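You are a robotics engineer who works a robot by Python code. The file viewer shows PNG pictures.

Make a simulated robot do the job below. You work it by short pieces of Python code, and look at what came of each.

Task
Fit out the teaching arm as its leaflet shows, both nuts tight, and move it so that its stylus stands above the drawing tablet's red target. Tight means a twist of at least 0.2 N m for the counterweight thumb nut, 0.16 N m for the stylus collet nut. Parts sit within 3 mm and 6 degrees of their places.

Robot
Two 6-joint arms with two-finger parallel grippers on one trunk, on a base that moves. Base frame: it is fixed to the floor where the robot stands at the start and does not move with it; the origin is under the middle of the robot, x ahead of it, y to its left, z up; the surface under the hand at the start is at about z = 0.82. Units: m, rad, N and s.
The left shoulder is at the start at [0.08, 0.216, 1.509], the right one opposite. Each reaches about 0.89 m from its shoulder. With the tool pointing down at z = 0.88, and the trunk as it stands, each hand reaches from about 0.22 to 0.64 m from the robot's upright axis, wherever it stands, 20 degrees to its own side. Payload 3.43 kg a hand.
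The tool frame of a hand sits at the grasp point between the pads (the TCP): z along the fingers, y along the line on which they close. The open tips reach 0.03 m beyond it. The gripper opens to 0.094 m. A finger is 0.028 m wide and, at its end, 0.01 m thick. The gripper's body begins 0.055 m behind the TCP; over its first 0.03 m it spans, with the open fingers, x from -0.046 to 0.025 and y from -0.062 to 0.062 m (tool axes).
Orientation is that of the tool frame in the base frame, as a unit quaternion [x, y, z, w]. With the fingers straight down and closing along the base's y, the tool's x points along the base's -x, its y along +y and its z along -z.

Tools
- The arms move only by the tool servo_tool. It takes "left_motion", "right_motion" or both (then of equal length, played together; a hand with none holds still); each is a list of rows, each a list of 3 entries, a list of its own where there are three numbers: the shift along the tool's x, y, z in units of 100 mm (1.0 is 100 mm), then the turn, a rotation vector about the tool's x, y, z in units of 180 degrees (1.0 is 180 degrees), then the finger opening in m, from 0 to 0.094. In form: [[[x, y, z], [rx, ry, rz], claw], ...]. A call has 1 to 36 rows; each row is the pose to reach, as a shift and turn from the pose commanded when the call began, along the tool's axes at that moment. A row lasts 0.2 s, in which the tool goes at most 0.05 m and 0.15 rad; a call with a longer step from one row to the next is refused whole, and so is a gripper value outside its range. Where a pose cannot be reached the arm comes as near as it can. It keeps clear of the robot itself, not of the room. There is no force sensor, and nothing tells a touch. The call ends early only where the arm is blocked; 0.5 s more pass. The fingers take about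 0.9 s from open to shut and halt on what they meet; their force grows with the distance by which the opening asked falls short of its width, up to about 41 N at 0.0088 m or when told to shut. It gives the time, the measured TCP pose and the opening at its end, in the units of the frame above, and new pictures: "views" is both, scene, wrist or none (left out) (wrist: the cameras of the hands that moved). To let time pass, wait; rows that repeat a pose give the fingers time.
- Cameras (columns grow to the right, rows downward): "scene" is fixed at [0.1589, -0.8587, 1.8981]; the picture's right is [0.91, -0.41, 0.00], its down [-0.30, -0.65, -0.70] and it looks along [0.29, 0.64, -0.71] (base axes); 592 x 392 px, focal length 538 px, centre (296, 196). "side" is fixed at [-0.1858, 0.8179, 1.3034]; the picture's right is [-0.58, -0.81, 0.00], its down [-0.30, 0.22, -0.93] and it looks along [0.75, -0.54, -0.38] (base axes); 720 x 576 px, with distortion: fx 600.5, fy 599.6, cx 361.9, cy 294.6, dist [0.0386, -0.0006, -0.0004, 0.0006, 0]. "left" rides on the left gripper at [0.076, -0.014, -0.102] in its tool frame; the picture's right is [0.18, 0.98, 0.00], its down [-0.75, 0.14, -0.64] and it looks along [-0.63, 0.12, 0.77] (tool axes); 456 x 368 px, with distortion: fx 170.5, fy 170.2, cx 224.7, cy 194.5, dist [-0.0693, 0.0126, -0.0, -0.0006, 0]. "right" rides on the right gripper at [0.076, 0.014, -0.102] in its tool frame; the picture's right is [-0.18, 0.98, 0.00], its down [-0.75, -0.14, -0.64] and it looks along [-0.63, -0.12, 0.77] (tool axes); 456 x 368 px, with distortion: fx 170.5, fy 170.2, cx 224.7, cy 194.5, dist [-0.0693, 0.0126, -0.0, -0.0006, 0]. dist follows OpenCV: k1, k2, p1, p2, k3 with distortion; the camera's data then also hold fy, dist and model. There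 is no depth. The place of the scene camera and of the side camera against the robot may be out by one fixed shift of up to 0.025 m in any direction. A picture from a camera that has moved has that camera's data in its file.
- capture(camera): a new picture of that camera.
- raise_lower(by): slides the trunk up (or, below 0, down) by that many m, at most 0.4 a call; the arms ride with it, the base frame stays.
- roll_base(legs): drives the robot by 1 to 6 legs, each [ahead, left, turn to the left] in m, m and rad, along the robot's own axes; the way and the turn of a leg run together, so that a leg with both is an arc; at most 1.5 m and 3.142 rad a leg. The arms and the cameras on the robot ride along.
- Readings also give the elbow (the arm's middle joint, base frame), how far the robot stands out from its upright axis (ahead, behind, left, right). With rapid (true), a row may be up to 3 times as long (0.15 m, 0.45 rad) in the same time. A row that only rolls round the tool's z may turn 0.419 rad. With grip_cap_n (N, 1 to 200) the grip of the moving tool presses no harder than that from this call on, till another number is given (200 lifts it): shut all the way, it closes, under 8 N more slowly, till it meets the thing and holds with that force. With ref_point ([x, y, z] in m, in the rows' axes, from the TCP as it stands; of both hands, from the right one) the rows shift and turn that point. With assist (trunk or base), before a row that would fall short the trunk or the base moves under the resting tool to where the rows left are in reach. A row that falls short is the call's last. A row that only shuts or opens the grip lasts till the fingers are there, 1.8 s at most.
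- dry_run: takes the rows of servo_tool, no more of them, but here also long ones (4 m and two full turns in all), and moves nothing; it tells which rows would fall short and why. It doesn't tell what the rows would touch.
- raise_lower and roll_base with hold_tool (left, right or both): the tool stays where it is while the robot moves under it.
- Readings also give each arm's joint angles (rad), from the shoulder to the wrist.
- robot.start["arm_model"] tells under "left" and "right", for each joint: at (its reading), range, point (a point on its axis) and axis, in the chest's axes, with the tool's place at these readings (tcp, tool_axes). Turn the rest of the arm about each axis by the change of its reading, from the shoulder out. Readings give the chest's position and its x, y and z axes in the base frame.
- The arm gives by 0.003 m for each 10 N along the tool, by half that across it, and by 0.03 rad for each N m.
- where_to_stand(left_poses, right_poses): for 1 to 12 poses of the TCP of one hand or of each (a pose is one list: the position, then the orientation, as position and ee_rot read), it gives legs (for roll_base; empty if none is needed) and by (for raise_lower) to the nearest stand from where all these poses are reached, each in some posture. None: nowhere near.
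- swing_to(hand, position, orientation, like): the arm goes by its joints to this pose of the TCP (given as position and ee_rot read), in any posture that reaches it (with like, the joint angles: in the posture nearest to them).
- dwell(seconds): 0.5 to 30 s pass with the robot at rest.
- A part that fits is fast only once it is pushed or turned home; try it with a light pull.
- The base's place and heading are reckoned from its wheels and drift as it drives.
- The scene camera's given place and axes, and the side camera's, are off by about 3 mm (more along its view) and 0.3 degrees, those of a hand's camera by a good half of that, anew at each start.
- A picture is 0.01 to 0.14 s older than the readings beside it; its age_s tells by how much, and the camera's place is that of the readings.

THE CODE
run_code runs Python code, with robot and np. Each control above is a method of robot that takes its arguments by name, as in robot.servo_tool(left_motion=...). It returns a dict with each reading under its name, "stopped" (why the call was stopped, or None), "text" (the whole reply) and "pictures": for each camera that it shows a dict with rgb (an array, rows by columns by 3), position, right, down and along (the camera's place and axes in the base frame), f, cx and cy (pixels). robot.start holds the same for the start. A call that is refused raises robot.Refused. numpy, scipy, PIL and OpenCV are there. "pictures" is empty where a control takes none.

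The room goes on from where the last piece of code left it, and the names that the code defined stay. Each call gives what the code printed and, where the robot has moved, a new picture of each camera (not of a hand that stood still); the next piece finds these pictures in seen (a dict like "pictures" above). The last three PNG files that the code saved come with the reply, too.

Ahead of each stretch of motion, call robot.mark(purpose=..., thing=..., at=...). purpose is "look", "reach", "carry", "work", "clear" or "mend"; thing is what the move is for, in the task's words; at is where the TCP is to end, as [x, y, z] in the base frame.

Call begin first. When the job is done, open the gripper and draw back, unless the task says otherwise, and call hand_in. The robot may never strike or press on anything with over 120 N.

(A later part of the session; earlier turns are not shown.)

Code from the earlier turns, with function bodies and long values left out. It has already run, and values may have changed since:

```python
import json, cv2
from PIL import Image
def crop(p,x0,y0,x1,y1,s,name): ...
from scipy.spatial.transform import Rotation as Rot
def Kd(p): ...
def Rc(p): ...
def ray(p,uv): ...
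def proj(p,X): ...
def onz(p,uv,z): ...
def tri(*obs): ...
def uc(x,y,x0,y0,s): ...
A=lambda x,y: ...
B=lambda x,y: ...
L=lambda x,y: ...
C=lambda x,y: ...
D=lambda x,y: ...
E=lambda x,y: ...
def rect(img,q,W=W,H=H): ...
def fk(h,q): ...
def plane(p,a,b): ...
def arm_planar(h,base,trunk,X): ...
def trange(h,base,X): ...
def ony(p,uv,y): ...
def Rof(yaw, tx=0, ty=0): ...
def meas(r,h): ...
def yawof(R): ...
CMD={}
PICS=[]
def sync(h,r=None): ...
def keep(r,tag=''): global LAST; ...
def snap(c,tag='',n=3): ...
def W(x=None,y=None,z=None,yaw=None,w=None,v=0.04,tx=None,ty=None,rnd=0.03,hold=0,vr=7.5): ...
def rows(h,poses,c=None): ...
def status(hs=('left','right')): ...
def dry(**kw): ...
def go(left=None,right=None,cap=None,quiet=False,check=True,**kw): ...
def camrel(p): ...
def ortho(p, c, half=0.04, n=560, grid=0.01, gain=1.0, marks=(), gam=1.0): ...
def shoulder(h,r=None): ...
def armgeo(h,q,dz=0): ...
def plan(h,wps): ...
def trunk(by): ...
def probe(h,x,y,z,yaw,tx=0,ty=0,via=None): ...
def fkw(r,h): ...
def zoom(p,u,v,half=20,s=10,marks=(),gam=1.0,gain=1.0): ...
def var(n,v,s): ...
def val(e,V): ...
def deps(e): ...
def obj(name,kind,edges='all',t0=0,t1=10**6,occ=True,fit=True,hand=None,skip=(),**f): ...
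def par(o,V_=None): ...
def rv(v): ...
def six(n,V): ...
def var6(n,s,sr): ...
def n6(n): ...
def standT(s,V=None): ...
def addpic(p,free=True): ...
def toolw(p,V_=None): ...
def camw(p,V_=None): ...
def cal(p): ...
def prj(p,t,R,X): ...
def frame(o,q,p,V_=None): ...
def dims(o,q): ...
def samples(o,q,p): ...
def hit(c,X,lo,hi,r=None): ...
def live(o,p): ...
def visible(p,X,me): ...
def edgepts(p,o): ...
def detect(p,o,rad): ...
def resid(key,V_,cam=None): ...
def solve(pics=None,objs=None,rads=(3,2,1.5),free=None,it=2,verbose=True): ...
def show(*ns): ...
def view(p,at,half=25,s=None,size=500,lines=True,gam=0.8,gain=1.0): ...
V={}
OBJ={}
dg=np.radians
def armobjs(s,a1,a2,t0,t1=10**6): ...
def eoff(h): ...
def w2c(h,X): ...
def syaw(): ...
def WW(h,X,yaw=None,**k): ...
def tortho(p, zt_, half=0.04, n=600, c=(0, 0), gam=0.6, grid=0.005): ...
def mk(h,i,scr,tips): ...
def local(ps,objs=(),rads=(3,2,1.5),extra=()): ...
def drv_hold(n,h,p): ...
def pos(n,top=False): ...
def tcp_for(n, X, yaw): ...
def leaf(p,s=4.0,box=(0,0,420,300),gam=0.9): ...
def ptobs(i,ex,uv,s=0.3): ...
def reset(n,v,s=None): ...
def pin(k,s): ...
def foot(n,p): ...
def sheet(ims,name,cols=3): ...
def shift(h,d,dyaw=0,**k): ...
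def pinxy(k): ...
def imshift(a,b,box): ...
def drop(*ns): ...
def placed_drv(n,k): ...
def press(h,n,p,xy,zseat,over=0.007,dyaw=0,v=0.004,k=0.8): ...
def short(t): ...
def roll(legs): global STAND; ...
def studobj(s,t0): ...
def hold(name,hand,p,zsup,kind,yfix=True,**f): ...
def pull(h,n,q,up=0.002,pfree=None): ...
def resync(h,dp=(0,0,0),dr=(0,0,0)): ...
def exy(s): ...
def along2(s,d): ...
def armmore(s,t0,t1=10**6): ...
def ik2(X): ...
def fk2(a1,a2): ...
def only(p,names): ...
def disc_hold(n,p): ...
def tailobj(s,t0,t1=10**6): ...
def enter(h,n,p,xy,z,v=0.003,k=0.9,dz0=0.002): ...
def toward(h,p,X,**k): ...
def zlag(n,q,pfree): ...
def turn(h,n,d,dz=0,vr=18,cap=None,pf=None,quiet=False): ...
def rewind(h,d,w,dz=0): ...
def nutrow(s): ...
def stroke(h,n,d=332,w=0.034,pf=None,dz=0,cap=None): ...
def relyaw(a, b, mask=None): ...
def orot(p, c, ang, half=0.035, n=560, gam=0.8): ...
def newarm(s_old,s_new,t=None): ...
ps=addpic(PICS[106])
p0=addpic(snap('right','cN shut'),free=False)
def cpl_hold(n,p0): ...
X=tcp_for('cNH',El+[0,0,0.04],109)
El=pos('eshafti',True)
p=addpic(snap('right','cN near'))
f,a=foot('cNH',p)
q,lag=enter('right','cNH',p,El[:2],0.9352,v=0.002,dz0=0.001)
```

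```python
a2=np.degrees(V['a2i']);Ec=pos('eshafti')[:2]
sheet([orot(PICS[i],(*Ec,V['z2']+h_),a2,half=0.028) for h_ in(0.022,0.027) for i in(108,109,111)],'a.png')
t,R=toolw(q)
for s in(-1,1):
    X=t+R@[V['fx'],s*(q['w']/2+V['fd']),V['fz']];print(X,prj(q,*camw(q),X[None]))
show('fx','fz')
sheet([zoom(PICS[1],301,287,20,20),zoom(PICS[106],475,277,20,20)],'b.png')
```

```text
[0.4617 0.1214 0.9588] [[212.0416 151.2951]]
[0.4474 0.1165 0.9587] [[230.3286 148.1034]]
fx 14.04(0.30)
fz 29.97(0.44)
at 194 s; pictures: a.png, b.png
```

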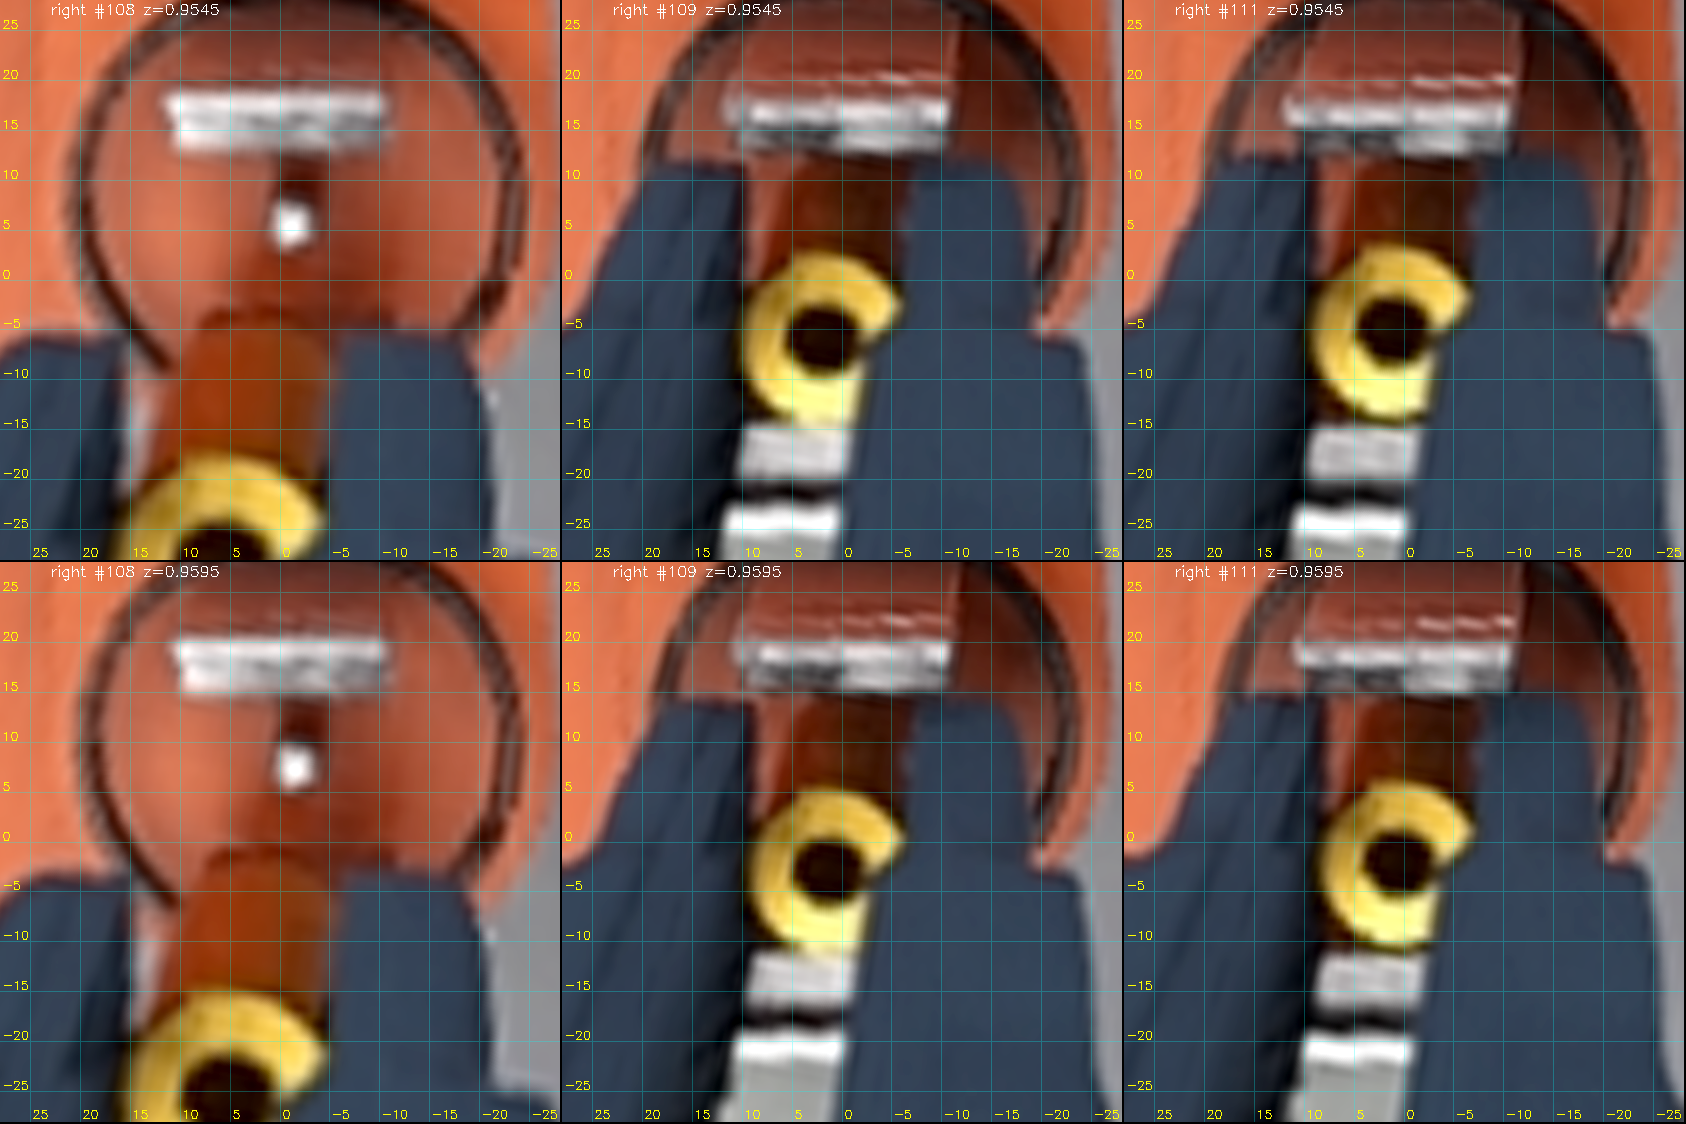

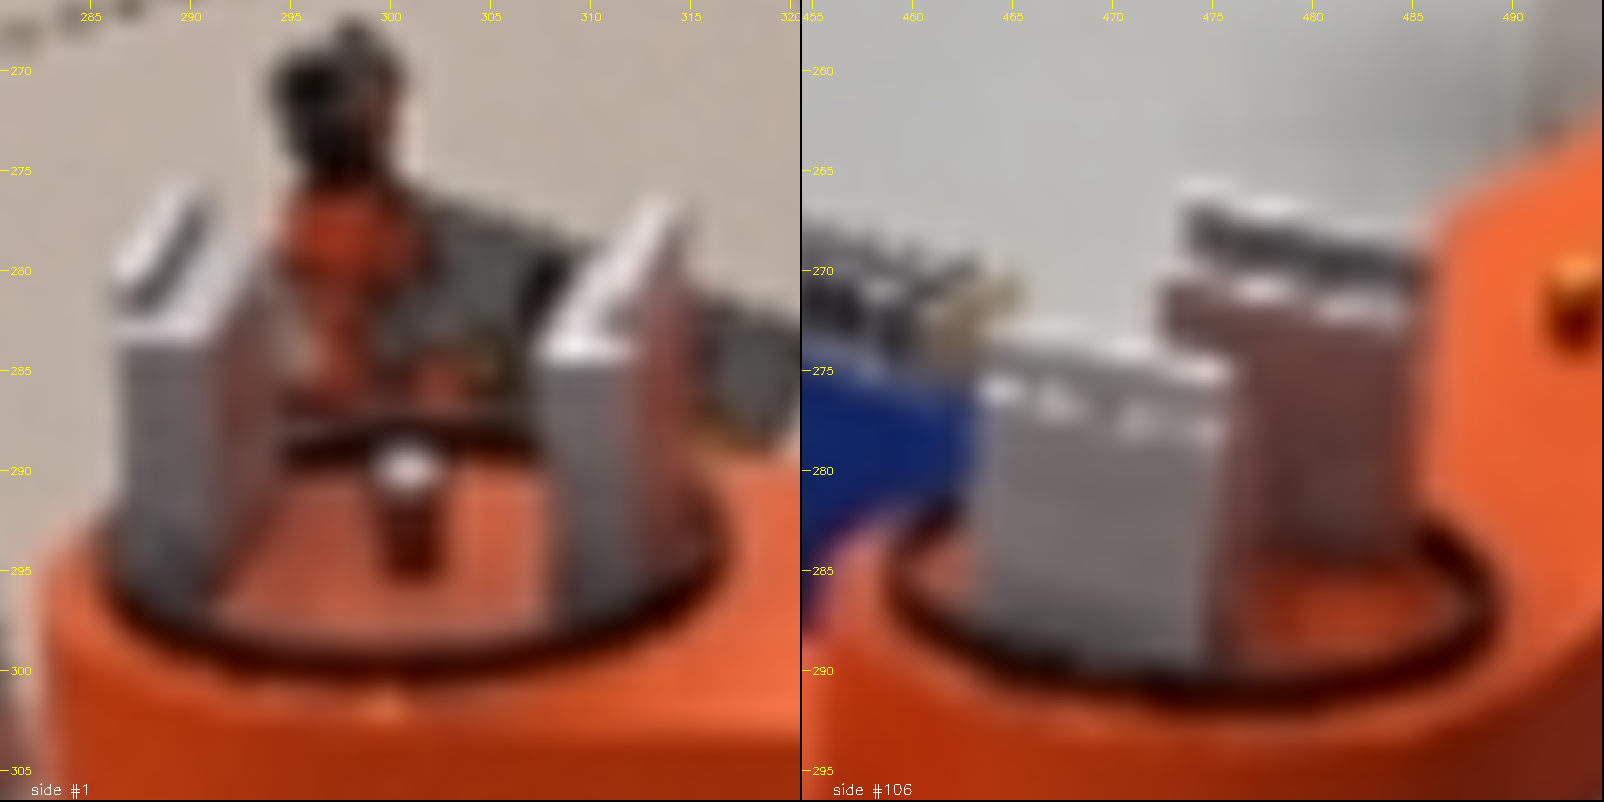

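```python
def boxlines(c,Rm,lo,hi):
    P=lambda i,j,k:c+Rm@np.array([(lo,hi)[i][0],(lo,hi)[j][1],(lo,hi)[k][2]])
    return [np.array([P(0,0,k),P(1,0,k),P(1,1,k),P(0,1,k),P(0,0,k)]) for k in(1,)]
def sp(s,Ls): return [prj(s,*camw(s),np.atleast_2d(l)) for l in Ls]
s112=snap('side',n=10)
Rz=Rot.from_euler('z',V['a2i']).as_matrix();c=np.r_[Ec,V['z2']]
def brl(c,Rz,hl=0.024): return sum([boxlines(c,Rz,[s*0.0135,-0.011,0],[s*0.021,0.011,hl]) for s in(1,-1)],[])
t,R=toolw(q);fl=sum([boxlines(t,R,[-0.014,s*0.0075,0],[0.014,s*0.0175,0.03]) for s in(1,-1)],[])
e0=np.r_[fk2(V['a1'],V['a2'])[0],V['z2']];Rz0=Rot.from_euler('z',V['a2']).as_matrix()
circ=lambda c,r:np.array([c+[r*np.cos(a),r*np.sin(a),0] for a in np.linspace(0,2*np.pi,25)])
sheet([zoom(s112,475,275,17,18,marks=sp(s112,fl+[circ(foot('cNH',q)[0]+[0,0,0.0211],0.0075)]),gam=0.7),zoom(PICS[106],475,277,17,18,marks=sp(s112,brl(c,Rz))),zoom(PICS[1],301,287,17,18,marks=sp(s112,brl(e0,Rz0)+[circ(e0+[0,0,0.0085],0.0025),circ(e0,0.0025)]))],'a.png')
```

```text
at 194 s; pictures: a.png
```

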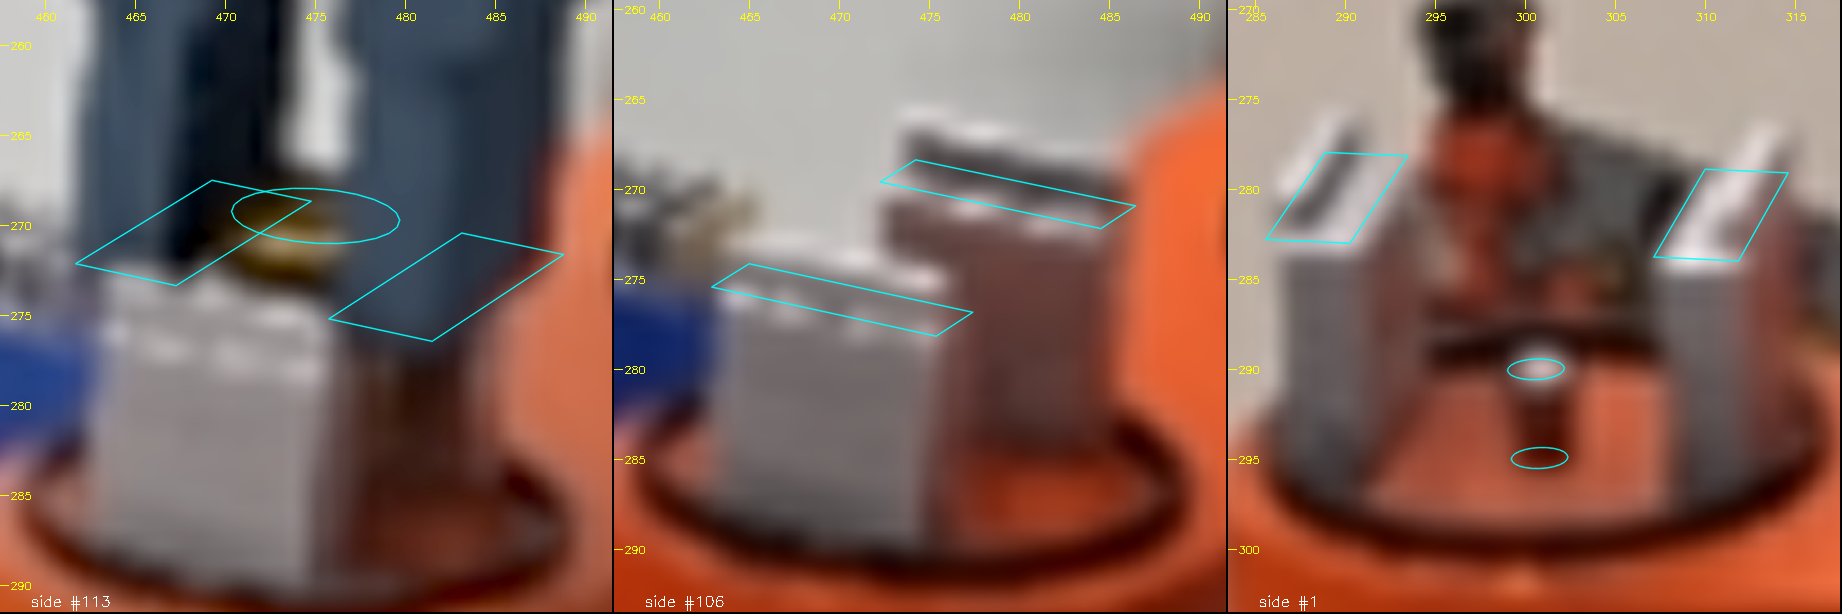

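```python
print('press',relyaw(p,q))
go(right=[shift('right',[0,0,0.006],v=0.004)],quiet=True)
qa=addpic(snap('right','cN eased'),free=False);local([qa]);print('eased',relyaw(q,qa))
u19=np.array([np.cos(dg(19)),np.sin(dg(19)),0])
go(right=[shift('right',u19*0.002,v=0.001)],quiet=True)
qb=addpic(snap('right','cN nudged'),free=False);local([qb]);print('asked',u19*2,'moved',relyaw(qa,qb),imshift(qa,qb,(215,160,231,175)),(El[:2]-foot('cNH',qb)[0][:2])*1000)
```

```text
press [-0.48  0.   -1.19 -0.19 -0.05 -0.07]
fit: 14 blocks, median |r| 0.23 px
eased [0.06 0.   0.02 0.   0.1  0.07]
fit: 14 blocks, median |r| 0.23 px
asked [1.891  0.6511 0.    ] moved [ 0.12  0.1   0.06 -0.02  0.06  0.03] (array([0.02, 0.01]), 0.998) [ 0.019  -0.1317]
at 195 s; pictures: scene, side
```

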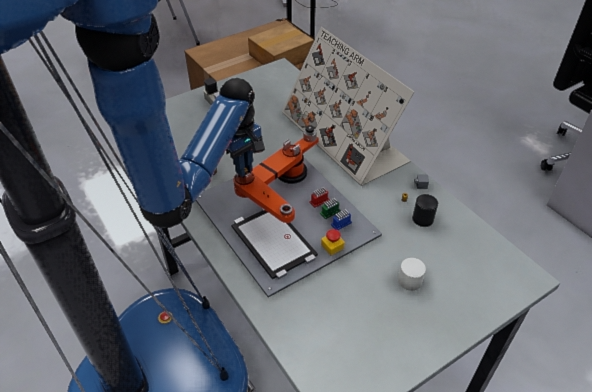

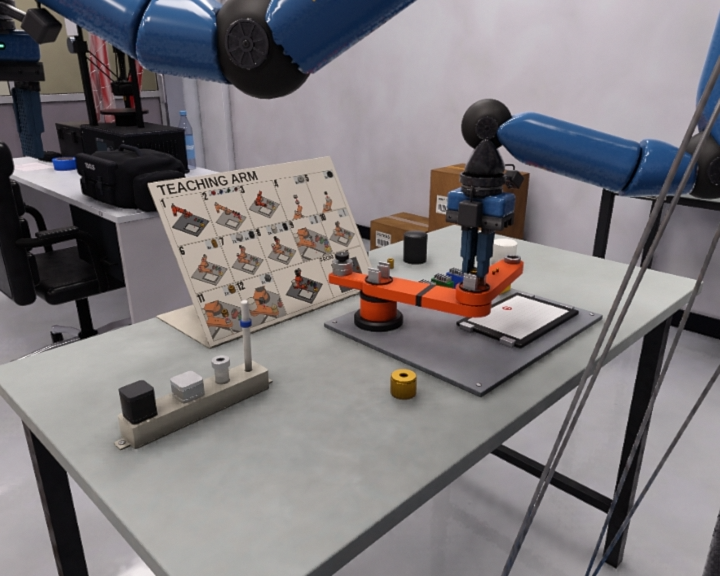

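```python
go(right=[shift('right',-u19*0.002,v=0.002)],quiet=True)
drop('cNH','cNHh')
go(right=[W(w=0.0185)],quiet=True)
obj('cNP','cyl',edges='t',t0=len(PICS),x=exy('i')[0]+'+cNP_u',y=exy('i')[1]+'+cNP_v',z0='z2',h=(0.024,0.01),r='cr') if var('cNP_u',0,0.0003) is var('cNP_v',0,0.0003) else 0
qc=addpic(snap('right','cN let go'),free=False);local([qc],['cNP'],rads=(5,3,2,1.5));show('cNP');status(['right'])
sheet([view(qb,(225,155),half=30,s=10,lines=False),view(qc,(225,155),half=30,s=10),zoom(snap('side',n=5),475,275,17,17)],'a.png')
```

```text
fit: 13 blocks, median |r| 0.25 px
cNP x=450.1 y=132.7 z0=932.5(0.4) h=21.9(0.6) r=7.6(0.1) views [116]
right at [0.4503 0.1332 0.9889] yaw,tilt [108.96   0.03  -0.16] err mm/deg [-0.1  -0.17  2.64 -0.09  0.03 -0.16] w 0.0185 q [-0.597, -0.075, 0.0, 1.916, -0.002, -1.838, -1.143]
t 196.3 trunk [-0.84, 0.0] chest [0.0998, 0.1101, 1.5079] stopped None
at 196 s; pictures: scene, right, side, a.png
```

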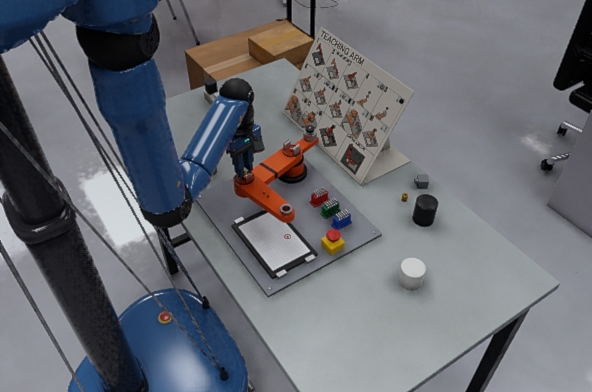

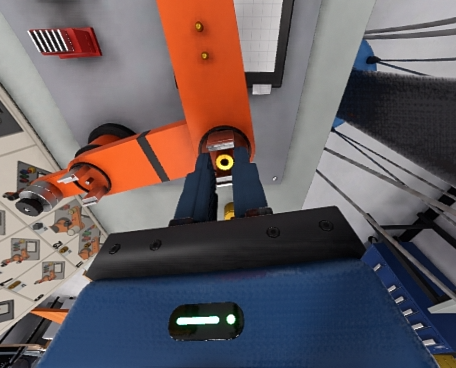

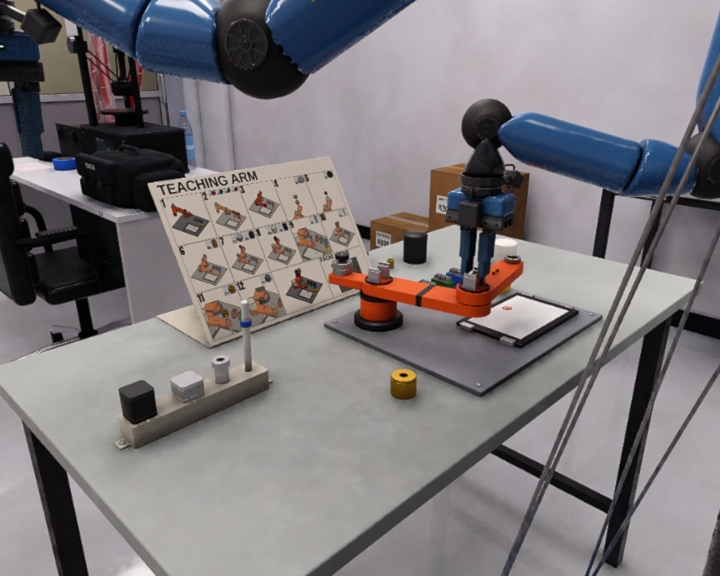

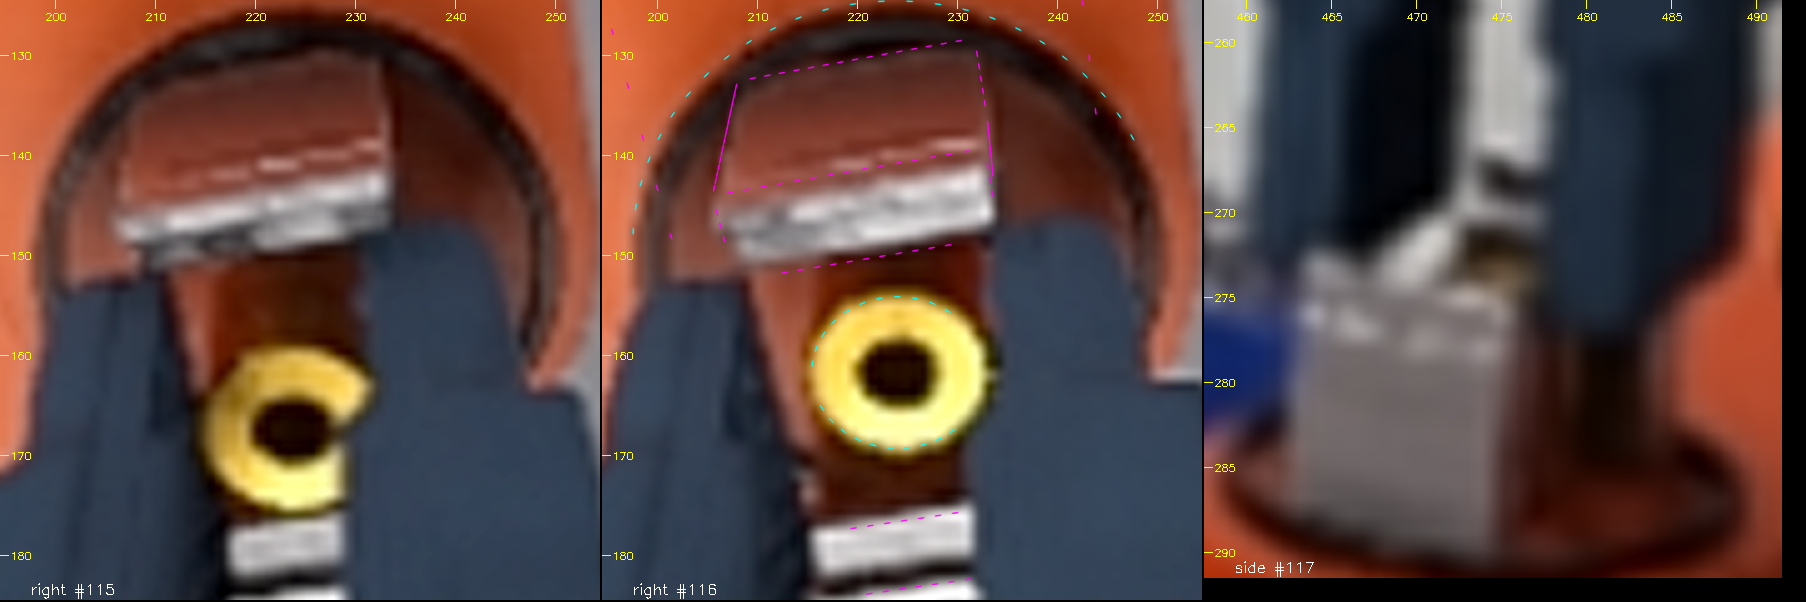

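```python
def poke(h,p,X,yaw,ztop,over=0.005,up=0.009):
    t=toolw(p)[0];d=np.array([X[0]-t[0],X[1]-t[1]]);c0=CMD[h].copy();dyaw=yaw-syaw()-c0[3]
    go(**{h:[shift(h,[0,0,up+0.002],v=0.008,rnd=0),shift(h,[*d,up+0.002],dyaw,w=0,vr=8)]},quiet=True)
    a=addpic(snap(h,'poke above'));local([a]);t=toolw(a)[0];print('above',t,(np.array(X[:2])-t[:2])*1000)
    go(**{h:[shift(h,[*(np.array(X[:2])-t[:2]),ztop+0.03-over-t[2]],v=0.004)]},quiet=True)
    b=addpic(snap(h,'poke'),free=False);local([b]);print('pushed: tips z',toolw(b)[0][2]-0.03,'lag',zlag('',b,a)*1000,relyaw(a,b));return a,b
pa,pb=poke('right',qc,El,19,V['z2']+0.021)
sheet([view(pa,(225,155),half=30,s=10),view(pb,(225,155),half=30,s=10),zoom(snap('side',n=5),475,275,17,17)],'a.png')
```

```text
fit: 16 blocks, median |r| 0.31 px
above [0.4503 0.1326 0.999 ] [-0.009   0.0822]
fit: 17 blocks, median |r| 0.31 px
pushed: tips z 0.9563394708238148 lag 7.83306679702267 [ -1.55   0.89 -12.41  -0.06  -0.78   0.07]
at 201 s; pictures: scene, right, side, a.png
```

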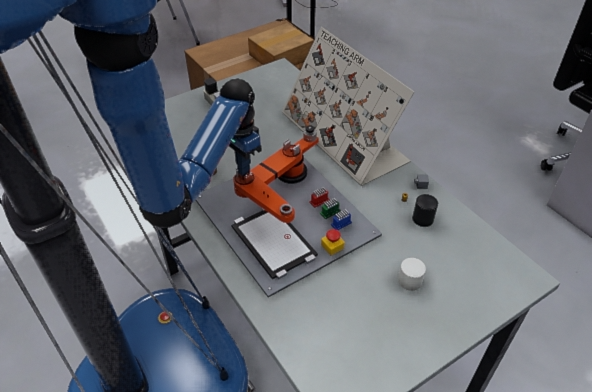

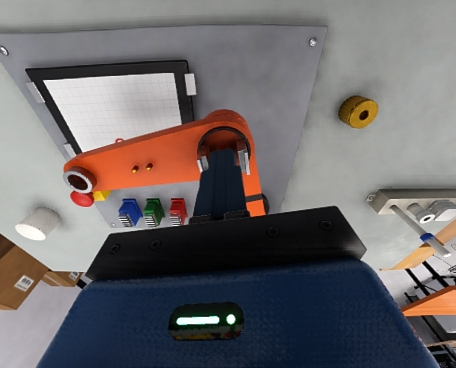

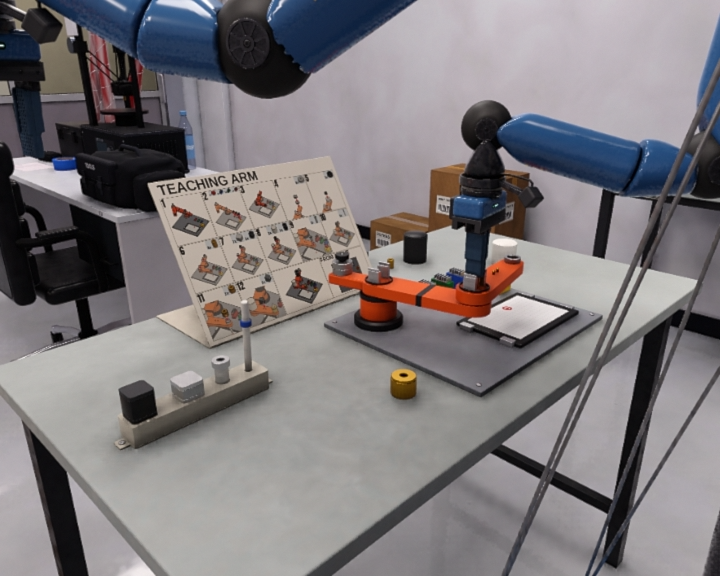

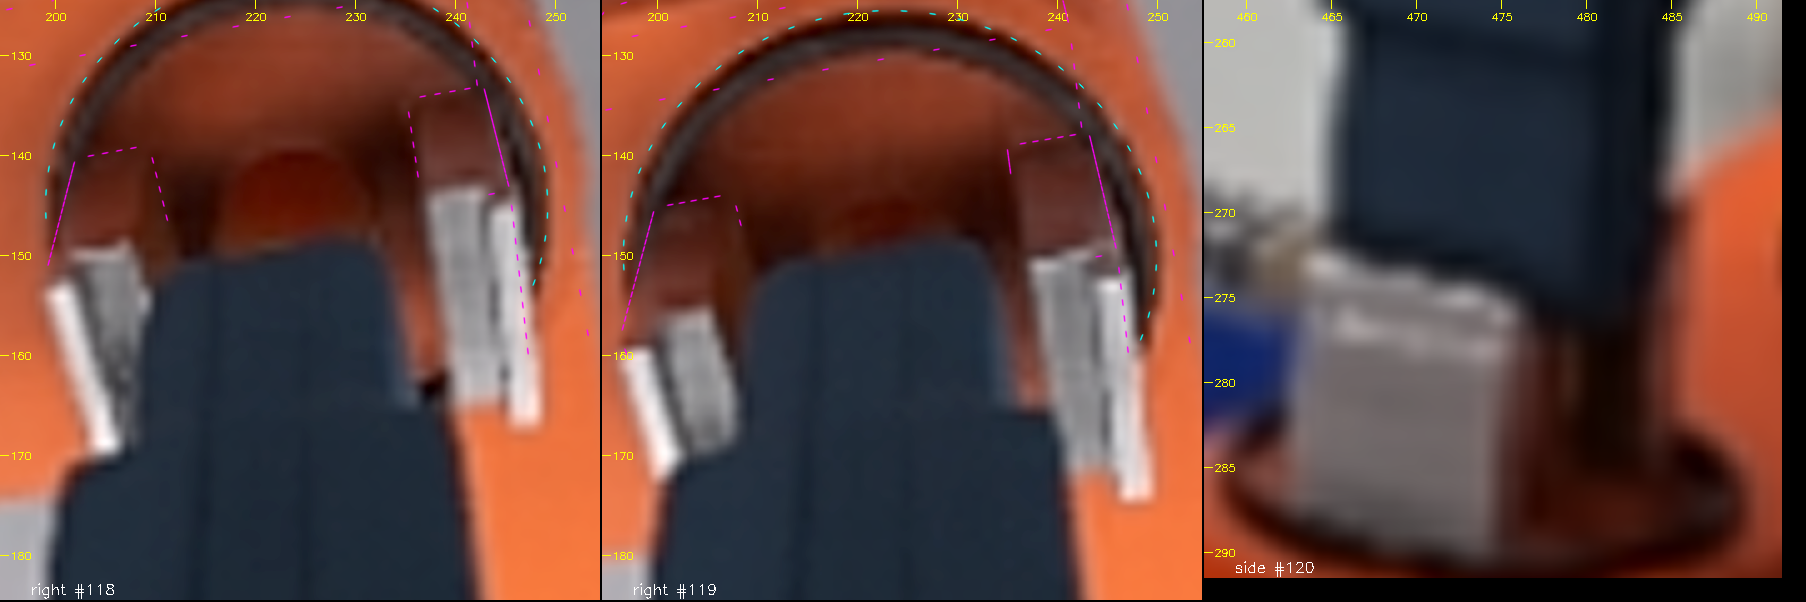

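```python
import inspect
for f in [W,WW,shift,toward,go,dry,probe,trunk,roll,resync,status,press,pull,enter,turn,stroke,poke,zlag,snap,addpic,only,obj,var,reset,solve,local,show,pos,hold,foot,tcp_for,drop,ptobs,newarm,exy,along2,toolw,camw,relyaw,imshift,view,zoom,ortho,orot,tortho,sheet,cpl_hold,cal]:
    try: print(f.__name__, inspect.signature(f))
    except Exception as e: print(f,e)
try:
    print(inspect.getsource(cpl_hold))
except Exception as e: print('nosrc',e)
status()
print(CMD)
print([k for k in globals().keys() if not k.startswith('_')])
```

```text
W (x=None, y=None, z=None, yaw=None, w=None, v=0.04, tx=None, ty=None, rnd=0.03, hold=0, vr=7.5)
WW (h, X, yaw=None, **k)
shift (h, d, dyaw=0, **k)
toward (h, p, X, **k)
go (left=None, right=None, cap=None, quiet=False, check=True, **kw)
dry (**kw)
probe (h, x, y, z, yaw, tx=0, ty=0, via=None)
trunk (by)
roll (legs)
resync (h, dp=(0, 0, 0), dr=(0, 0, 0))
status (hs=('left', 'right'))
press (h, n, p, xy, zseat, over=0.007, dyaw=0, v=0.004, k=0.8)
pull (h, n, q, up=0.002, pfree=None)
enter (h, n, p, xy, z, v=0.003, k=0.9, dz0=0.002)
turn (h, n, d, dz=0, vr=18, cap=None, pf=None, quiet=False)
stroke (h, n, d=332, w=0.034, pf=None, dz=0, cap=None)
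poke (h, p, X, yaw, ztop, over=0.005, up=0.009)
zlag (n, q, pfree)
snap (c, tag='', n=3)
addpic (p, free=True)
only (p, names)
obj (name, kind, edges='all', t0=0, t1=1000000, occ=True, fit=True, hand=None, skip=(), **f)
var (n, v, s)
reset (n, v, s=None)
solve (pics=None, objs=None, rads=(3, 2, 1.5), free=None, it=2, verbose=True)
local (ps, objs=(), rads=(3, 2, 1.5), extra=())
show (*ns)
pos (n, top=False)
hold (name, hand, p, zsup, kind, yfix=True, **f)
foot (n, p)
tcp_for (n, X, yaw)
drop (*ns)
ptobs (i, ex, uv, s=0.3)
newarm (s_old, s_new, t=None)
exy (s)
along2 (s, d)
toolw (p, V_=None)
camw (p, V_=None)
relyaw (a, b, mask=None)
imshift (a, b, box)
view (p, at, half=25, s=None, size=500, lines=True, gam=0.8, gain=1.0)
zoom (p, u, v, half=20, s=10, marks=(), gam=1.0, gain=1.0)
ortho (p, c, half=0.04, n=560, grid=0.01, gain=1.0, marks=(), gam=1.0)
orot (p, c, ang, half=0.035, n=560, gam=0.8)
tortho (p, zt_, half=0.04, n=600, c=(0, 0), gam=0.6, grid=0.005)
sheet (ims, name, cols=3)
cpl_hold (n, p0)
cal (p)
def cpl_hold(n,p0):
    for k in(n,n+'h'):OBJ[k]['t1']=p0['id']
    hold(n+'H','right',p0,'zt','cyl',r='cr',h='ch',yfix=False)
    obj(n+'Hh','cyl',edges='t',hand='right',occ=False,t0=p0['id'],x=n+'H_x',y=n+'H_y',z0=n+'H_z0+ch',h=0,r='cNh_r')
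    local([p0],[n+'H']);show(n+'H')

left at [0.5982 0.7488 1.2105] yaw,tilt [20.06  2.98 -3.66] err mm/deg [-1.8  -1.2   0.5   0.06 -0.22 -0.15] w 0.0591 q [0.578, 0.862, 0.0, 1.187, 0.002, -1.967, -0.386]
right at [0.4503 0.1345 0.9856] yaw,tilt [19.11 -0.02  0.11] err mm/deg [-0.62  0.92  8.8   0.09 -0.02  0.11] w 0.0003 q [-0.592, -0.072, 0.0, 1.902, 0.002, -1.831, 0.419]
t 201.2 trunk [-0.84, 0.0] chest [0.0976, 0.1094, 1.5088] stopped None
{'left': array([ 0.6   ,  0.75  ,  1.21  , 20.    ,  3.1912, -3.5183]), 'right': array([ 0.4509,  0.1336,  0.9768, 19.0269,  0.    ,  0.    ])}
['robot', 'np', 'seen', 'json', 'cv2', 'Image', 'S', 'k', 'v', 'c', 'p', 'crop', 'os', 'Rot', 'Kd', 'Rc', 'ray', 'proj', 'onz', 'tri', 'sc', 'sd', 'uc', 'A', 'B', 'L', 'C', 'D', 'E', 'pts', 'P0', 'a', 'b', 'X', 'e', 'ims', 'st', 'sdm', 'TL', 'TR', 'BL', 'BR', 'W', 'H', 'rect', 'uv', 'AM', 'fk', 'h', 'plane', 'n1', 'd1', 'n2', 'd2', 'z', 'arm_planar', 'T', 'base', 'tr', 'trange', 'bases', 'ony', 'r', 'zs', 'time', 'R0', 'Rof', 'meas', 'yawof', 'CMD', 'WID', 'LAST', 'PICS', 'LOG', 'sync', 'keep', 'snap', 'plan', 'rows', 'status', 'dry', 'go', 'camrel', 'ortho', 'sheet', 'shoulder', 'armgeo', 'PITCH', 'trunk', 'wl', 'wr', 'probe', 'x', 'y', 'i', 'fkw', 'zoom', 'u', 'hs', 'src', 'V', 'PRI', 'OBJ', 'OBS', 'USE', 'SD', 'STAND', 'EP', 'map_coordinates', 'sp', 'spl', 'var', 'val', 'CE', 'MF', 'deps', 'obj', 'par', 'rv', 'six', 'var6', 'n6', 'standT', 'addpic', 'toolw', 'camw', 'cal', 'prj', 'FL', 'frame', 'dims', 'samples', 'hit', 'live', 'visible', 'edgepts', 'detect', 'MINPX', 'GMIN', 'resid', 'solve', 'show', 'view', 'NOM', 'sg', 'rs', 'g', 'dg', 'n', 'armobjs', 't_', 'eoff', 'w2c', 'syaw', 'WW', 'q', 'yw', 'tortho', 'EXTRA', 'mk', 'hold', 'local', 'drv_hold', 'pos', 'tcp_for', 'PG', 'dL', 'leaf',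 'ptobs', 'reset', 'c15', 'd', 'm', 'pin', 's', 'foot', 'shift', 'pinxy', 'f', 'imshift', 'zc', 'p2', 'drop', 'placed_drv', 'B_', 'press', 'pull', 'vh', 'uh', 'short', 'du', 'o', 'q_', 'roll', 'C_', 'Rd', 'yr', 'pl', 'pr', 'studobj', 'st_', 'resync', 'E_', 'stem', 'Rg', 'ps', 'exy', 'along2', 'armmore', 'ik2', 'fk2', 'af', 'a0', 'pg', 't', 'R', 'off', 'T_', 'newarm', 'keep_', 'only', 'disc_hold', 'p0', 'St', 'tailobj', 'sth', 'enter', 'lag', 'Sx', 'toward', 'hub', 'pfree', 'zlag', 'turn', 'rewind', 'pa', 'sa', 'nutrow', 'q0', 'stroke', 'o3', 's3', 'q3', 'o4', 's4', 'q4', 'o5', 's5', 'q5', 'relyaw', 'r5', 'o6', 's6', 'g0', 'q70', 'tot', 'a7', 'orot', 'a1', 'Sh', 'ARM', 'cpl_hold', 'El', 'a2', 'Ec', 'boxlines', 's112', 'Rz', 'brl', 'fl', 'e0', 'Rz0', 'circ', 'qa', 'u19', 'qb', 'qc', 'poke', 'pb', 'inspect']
at 201 s; pictures: none, as the robot has not moved
```

```python
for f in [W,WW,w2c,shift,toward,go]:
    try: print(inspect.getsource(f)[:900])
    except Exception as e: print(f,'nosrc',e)
n=len(PICS)
for k,o in OBJ.items():
    if o['t1']>=n:
        try: print(k,o['kind'],o.get('edges'),'fit' if o.get('fit') else '-',o.get('hand'),{a:round(float(b),4) for a,b in par(o).items()})
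        except Exception as e: print(k,e)
print(OBJ['cF'],OBJ['cNh'])
a=snap('scene');b=snap('side');c=snap('right')
Image.fromarray(cv2.resize(a['rgb'],None,fx=2,fy=2,interpolation=cv2.INTER_CUBIC)).save('a.png')
Image.fromarray(cv2.resize(b['rgb'],None,fx=1.7,fy=1.7,interpolation=cv2.INTER_CUBIC)).save('b.png')
Image.fromarray(cv2.resize(c['rgb'],None,fx=2.5,fy=2.5,interpolation=cv2.INTER_CUBIC)).save('c.png')
```

```text
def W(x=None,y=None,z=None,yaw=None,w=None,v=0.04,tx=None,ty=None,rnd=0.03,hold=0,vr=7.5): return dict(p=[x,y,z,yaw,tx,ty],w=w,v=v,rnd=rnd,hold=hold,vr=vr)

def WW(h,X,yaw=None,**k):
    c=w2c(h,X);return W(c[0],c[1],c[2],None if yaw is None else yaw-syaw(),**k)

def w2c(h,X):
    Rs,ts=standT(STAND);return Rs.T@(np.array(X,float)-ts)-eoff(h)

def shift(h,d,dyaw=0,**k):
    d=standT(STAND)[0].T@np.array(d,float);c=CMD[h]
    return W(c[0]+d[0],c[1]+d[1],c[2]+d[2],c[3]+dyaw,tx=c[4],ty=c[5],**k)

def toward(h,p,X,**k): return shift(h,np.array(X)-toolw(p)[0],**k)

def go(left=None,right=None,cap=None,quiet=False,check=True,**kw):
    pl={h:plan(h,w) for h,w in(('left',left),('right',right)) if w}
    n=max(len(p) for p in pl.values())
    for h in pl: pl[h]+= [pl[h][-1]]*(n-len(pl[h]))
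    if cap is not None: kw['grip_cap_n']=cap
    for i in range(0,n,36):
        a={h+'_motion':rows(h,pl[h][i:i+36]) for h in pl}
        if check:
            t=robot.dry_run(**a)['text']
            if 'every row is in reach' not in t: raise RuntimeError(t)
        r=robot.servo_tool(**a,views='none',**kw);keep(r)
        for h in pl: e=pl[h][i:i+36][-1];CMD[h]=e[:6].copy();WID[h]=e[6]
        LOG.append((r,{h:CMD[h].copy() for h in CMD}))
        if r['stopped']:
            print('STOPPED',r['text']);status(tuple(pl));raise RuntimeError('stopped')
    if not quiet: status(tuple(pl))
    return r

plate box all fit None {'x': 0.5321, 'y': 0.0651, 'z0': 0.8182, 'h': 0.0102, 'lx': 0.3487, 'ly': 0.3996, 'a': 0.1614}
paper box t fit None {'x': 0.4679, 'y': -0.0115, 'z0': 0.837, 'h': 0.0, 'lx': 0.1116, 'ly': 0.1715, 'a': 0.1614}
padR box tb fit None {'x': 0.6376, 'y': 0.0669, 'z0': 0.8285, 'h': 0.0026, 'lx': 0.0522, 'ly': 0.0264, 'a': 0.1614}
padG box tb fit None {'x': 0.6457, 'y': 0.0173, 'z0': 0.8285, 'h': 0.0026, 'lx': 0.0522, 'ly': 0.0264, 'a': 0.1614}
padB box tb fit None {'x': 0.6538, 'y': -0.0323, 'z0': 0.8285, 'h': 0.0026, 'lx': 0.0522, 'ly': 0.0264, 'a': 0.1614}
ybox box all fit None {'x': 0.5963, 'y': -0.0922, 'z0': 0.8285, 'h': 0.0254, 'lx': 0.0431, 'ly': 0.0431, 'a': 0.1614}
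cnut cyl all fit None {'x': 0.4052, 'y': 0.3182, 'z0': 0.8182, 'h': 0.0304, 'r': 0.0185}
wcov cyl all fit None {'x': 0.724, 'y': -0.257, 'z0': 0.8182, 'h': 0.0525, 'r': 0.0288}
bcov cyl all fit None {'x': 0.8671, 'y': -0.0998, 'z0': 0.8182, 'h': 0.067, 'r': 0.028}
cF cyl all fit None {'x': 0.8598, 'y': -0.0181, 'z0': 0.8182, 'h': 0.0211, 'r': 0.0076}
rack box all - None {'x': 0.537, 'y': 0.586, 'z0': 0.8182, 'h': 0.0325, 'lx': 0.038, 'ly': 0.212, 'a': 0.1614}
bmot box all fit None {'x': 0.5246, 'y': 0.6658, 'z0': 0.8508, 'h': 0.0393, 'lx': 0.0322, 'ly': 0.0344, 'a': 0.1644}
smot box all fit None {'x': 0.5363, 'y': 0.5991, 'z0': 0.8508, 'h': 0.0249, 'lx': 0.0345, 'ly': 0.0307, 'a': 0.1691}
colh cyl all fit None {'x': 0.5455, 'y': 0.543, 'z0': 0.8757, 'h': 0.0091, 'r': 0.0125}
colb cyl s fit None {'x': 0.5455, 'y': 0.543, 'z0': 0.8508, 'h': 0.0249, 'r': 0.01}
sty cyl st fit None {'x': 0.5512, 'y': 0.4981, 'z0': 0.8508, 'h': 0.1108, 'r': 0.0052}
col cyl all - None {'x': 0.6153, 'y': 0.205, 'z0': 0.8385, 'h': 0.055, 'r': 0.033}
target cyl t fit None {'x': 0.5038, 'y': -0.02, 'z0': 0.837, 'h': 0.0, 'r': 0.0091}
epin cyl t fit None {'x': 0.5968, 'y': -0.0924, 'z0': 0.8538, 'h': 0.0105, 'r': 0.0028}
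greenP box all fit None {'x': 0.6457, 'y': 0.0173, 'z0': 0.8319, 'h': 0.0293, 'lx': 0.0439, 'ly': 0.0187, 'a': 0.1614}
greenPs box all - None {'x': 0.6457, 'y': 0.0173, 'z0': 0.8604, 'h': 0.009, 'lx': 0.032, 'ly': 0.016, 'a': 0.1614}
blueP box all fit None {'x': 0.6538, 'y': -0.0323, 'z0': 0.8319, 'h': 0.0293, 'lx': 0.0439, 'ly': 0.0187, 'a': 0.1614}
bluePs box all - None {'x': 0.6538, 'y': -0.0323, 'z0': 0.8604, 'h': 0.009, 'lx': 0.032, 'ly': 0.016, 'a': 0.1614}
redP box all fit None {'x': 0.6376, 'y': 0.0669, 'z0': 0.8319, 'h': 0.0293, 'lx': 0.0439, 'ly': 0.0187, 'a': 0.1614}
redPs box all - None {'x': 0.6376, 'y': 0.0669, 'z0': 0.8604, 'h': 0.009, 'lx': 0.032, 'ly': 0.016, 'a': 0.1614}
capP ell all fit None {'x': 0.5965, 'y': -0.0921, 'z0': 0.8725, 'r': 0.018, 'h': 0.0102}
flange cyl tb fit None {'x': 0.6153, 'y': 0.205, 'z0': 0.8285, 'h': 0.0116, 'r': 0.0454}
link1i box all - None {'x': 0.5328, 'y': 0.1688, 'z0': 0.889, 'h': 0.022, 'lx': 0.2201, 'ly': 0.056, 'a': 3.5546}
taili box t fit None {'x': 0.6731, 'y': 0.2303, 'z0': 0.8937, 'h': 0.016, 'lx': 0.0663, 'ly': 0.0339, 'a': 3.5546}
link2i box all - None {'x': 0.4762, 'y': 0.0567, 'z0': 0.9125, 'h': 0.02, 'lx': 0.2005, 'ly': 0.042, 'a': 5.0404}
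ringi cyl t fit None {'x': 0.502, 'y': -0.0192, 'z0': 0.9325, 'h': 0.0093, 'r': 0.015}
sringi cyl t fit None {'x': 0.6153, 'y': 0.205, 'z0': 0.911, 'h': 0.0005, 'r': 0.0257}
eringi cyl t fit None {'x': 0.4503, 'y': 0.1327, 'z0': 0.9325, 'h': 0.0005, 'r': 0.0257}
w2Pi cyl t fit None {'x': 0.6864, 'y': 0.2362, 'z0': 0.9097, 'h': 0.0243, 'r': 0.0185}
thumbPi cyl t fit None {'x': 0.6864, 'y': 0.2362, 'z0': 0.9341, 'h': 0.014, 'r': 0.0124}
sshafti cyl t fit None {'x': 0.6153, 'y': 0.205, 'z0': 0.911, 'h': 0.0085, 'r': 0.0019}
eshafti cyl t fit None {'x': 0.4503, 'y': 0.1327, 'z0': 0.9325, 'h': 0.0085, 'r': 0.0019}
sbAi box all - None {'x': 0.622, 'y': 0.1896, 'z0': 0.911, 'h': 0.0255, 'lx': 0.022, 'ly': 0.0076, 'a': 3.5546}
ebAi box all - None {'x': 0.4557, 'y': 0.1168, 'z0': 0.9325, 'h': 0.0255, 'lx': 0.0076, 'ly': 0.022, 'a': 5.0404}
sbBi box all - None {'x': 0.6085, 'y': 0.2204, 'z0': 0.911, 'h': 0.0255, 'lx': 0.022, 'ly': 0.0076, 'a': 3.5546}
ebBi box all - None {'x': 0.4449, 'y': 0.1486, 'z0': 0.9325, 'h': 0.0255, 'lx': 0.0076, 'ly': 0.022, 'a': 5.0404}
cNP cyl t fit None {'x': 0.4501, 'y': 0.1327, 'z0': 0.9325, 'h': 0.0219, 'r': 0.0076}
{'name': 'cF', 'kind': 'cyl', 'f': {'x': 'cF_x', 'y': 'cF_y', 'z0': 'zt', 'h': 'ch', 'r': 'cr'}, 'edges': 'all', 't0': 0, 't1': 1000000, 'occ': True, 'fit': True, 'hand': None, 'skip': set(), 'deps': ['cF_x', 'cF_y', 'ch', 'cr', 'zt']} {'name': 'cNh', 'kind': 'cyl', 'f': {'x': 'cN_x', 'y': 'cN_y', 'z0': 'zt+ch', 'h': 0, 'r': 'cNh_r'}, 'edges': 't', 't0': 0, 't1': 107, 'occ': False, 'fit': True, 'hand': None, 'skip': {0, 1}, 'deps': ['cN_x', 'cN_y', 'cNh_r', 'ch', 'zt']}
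at 201 s; pictures: a.png, b.png, c.png
```

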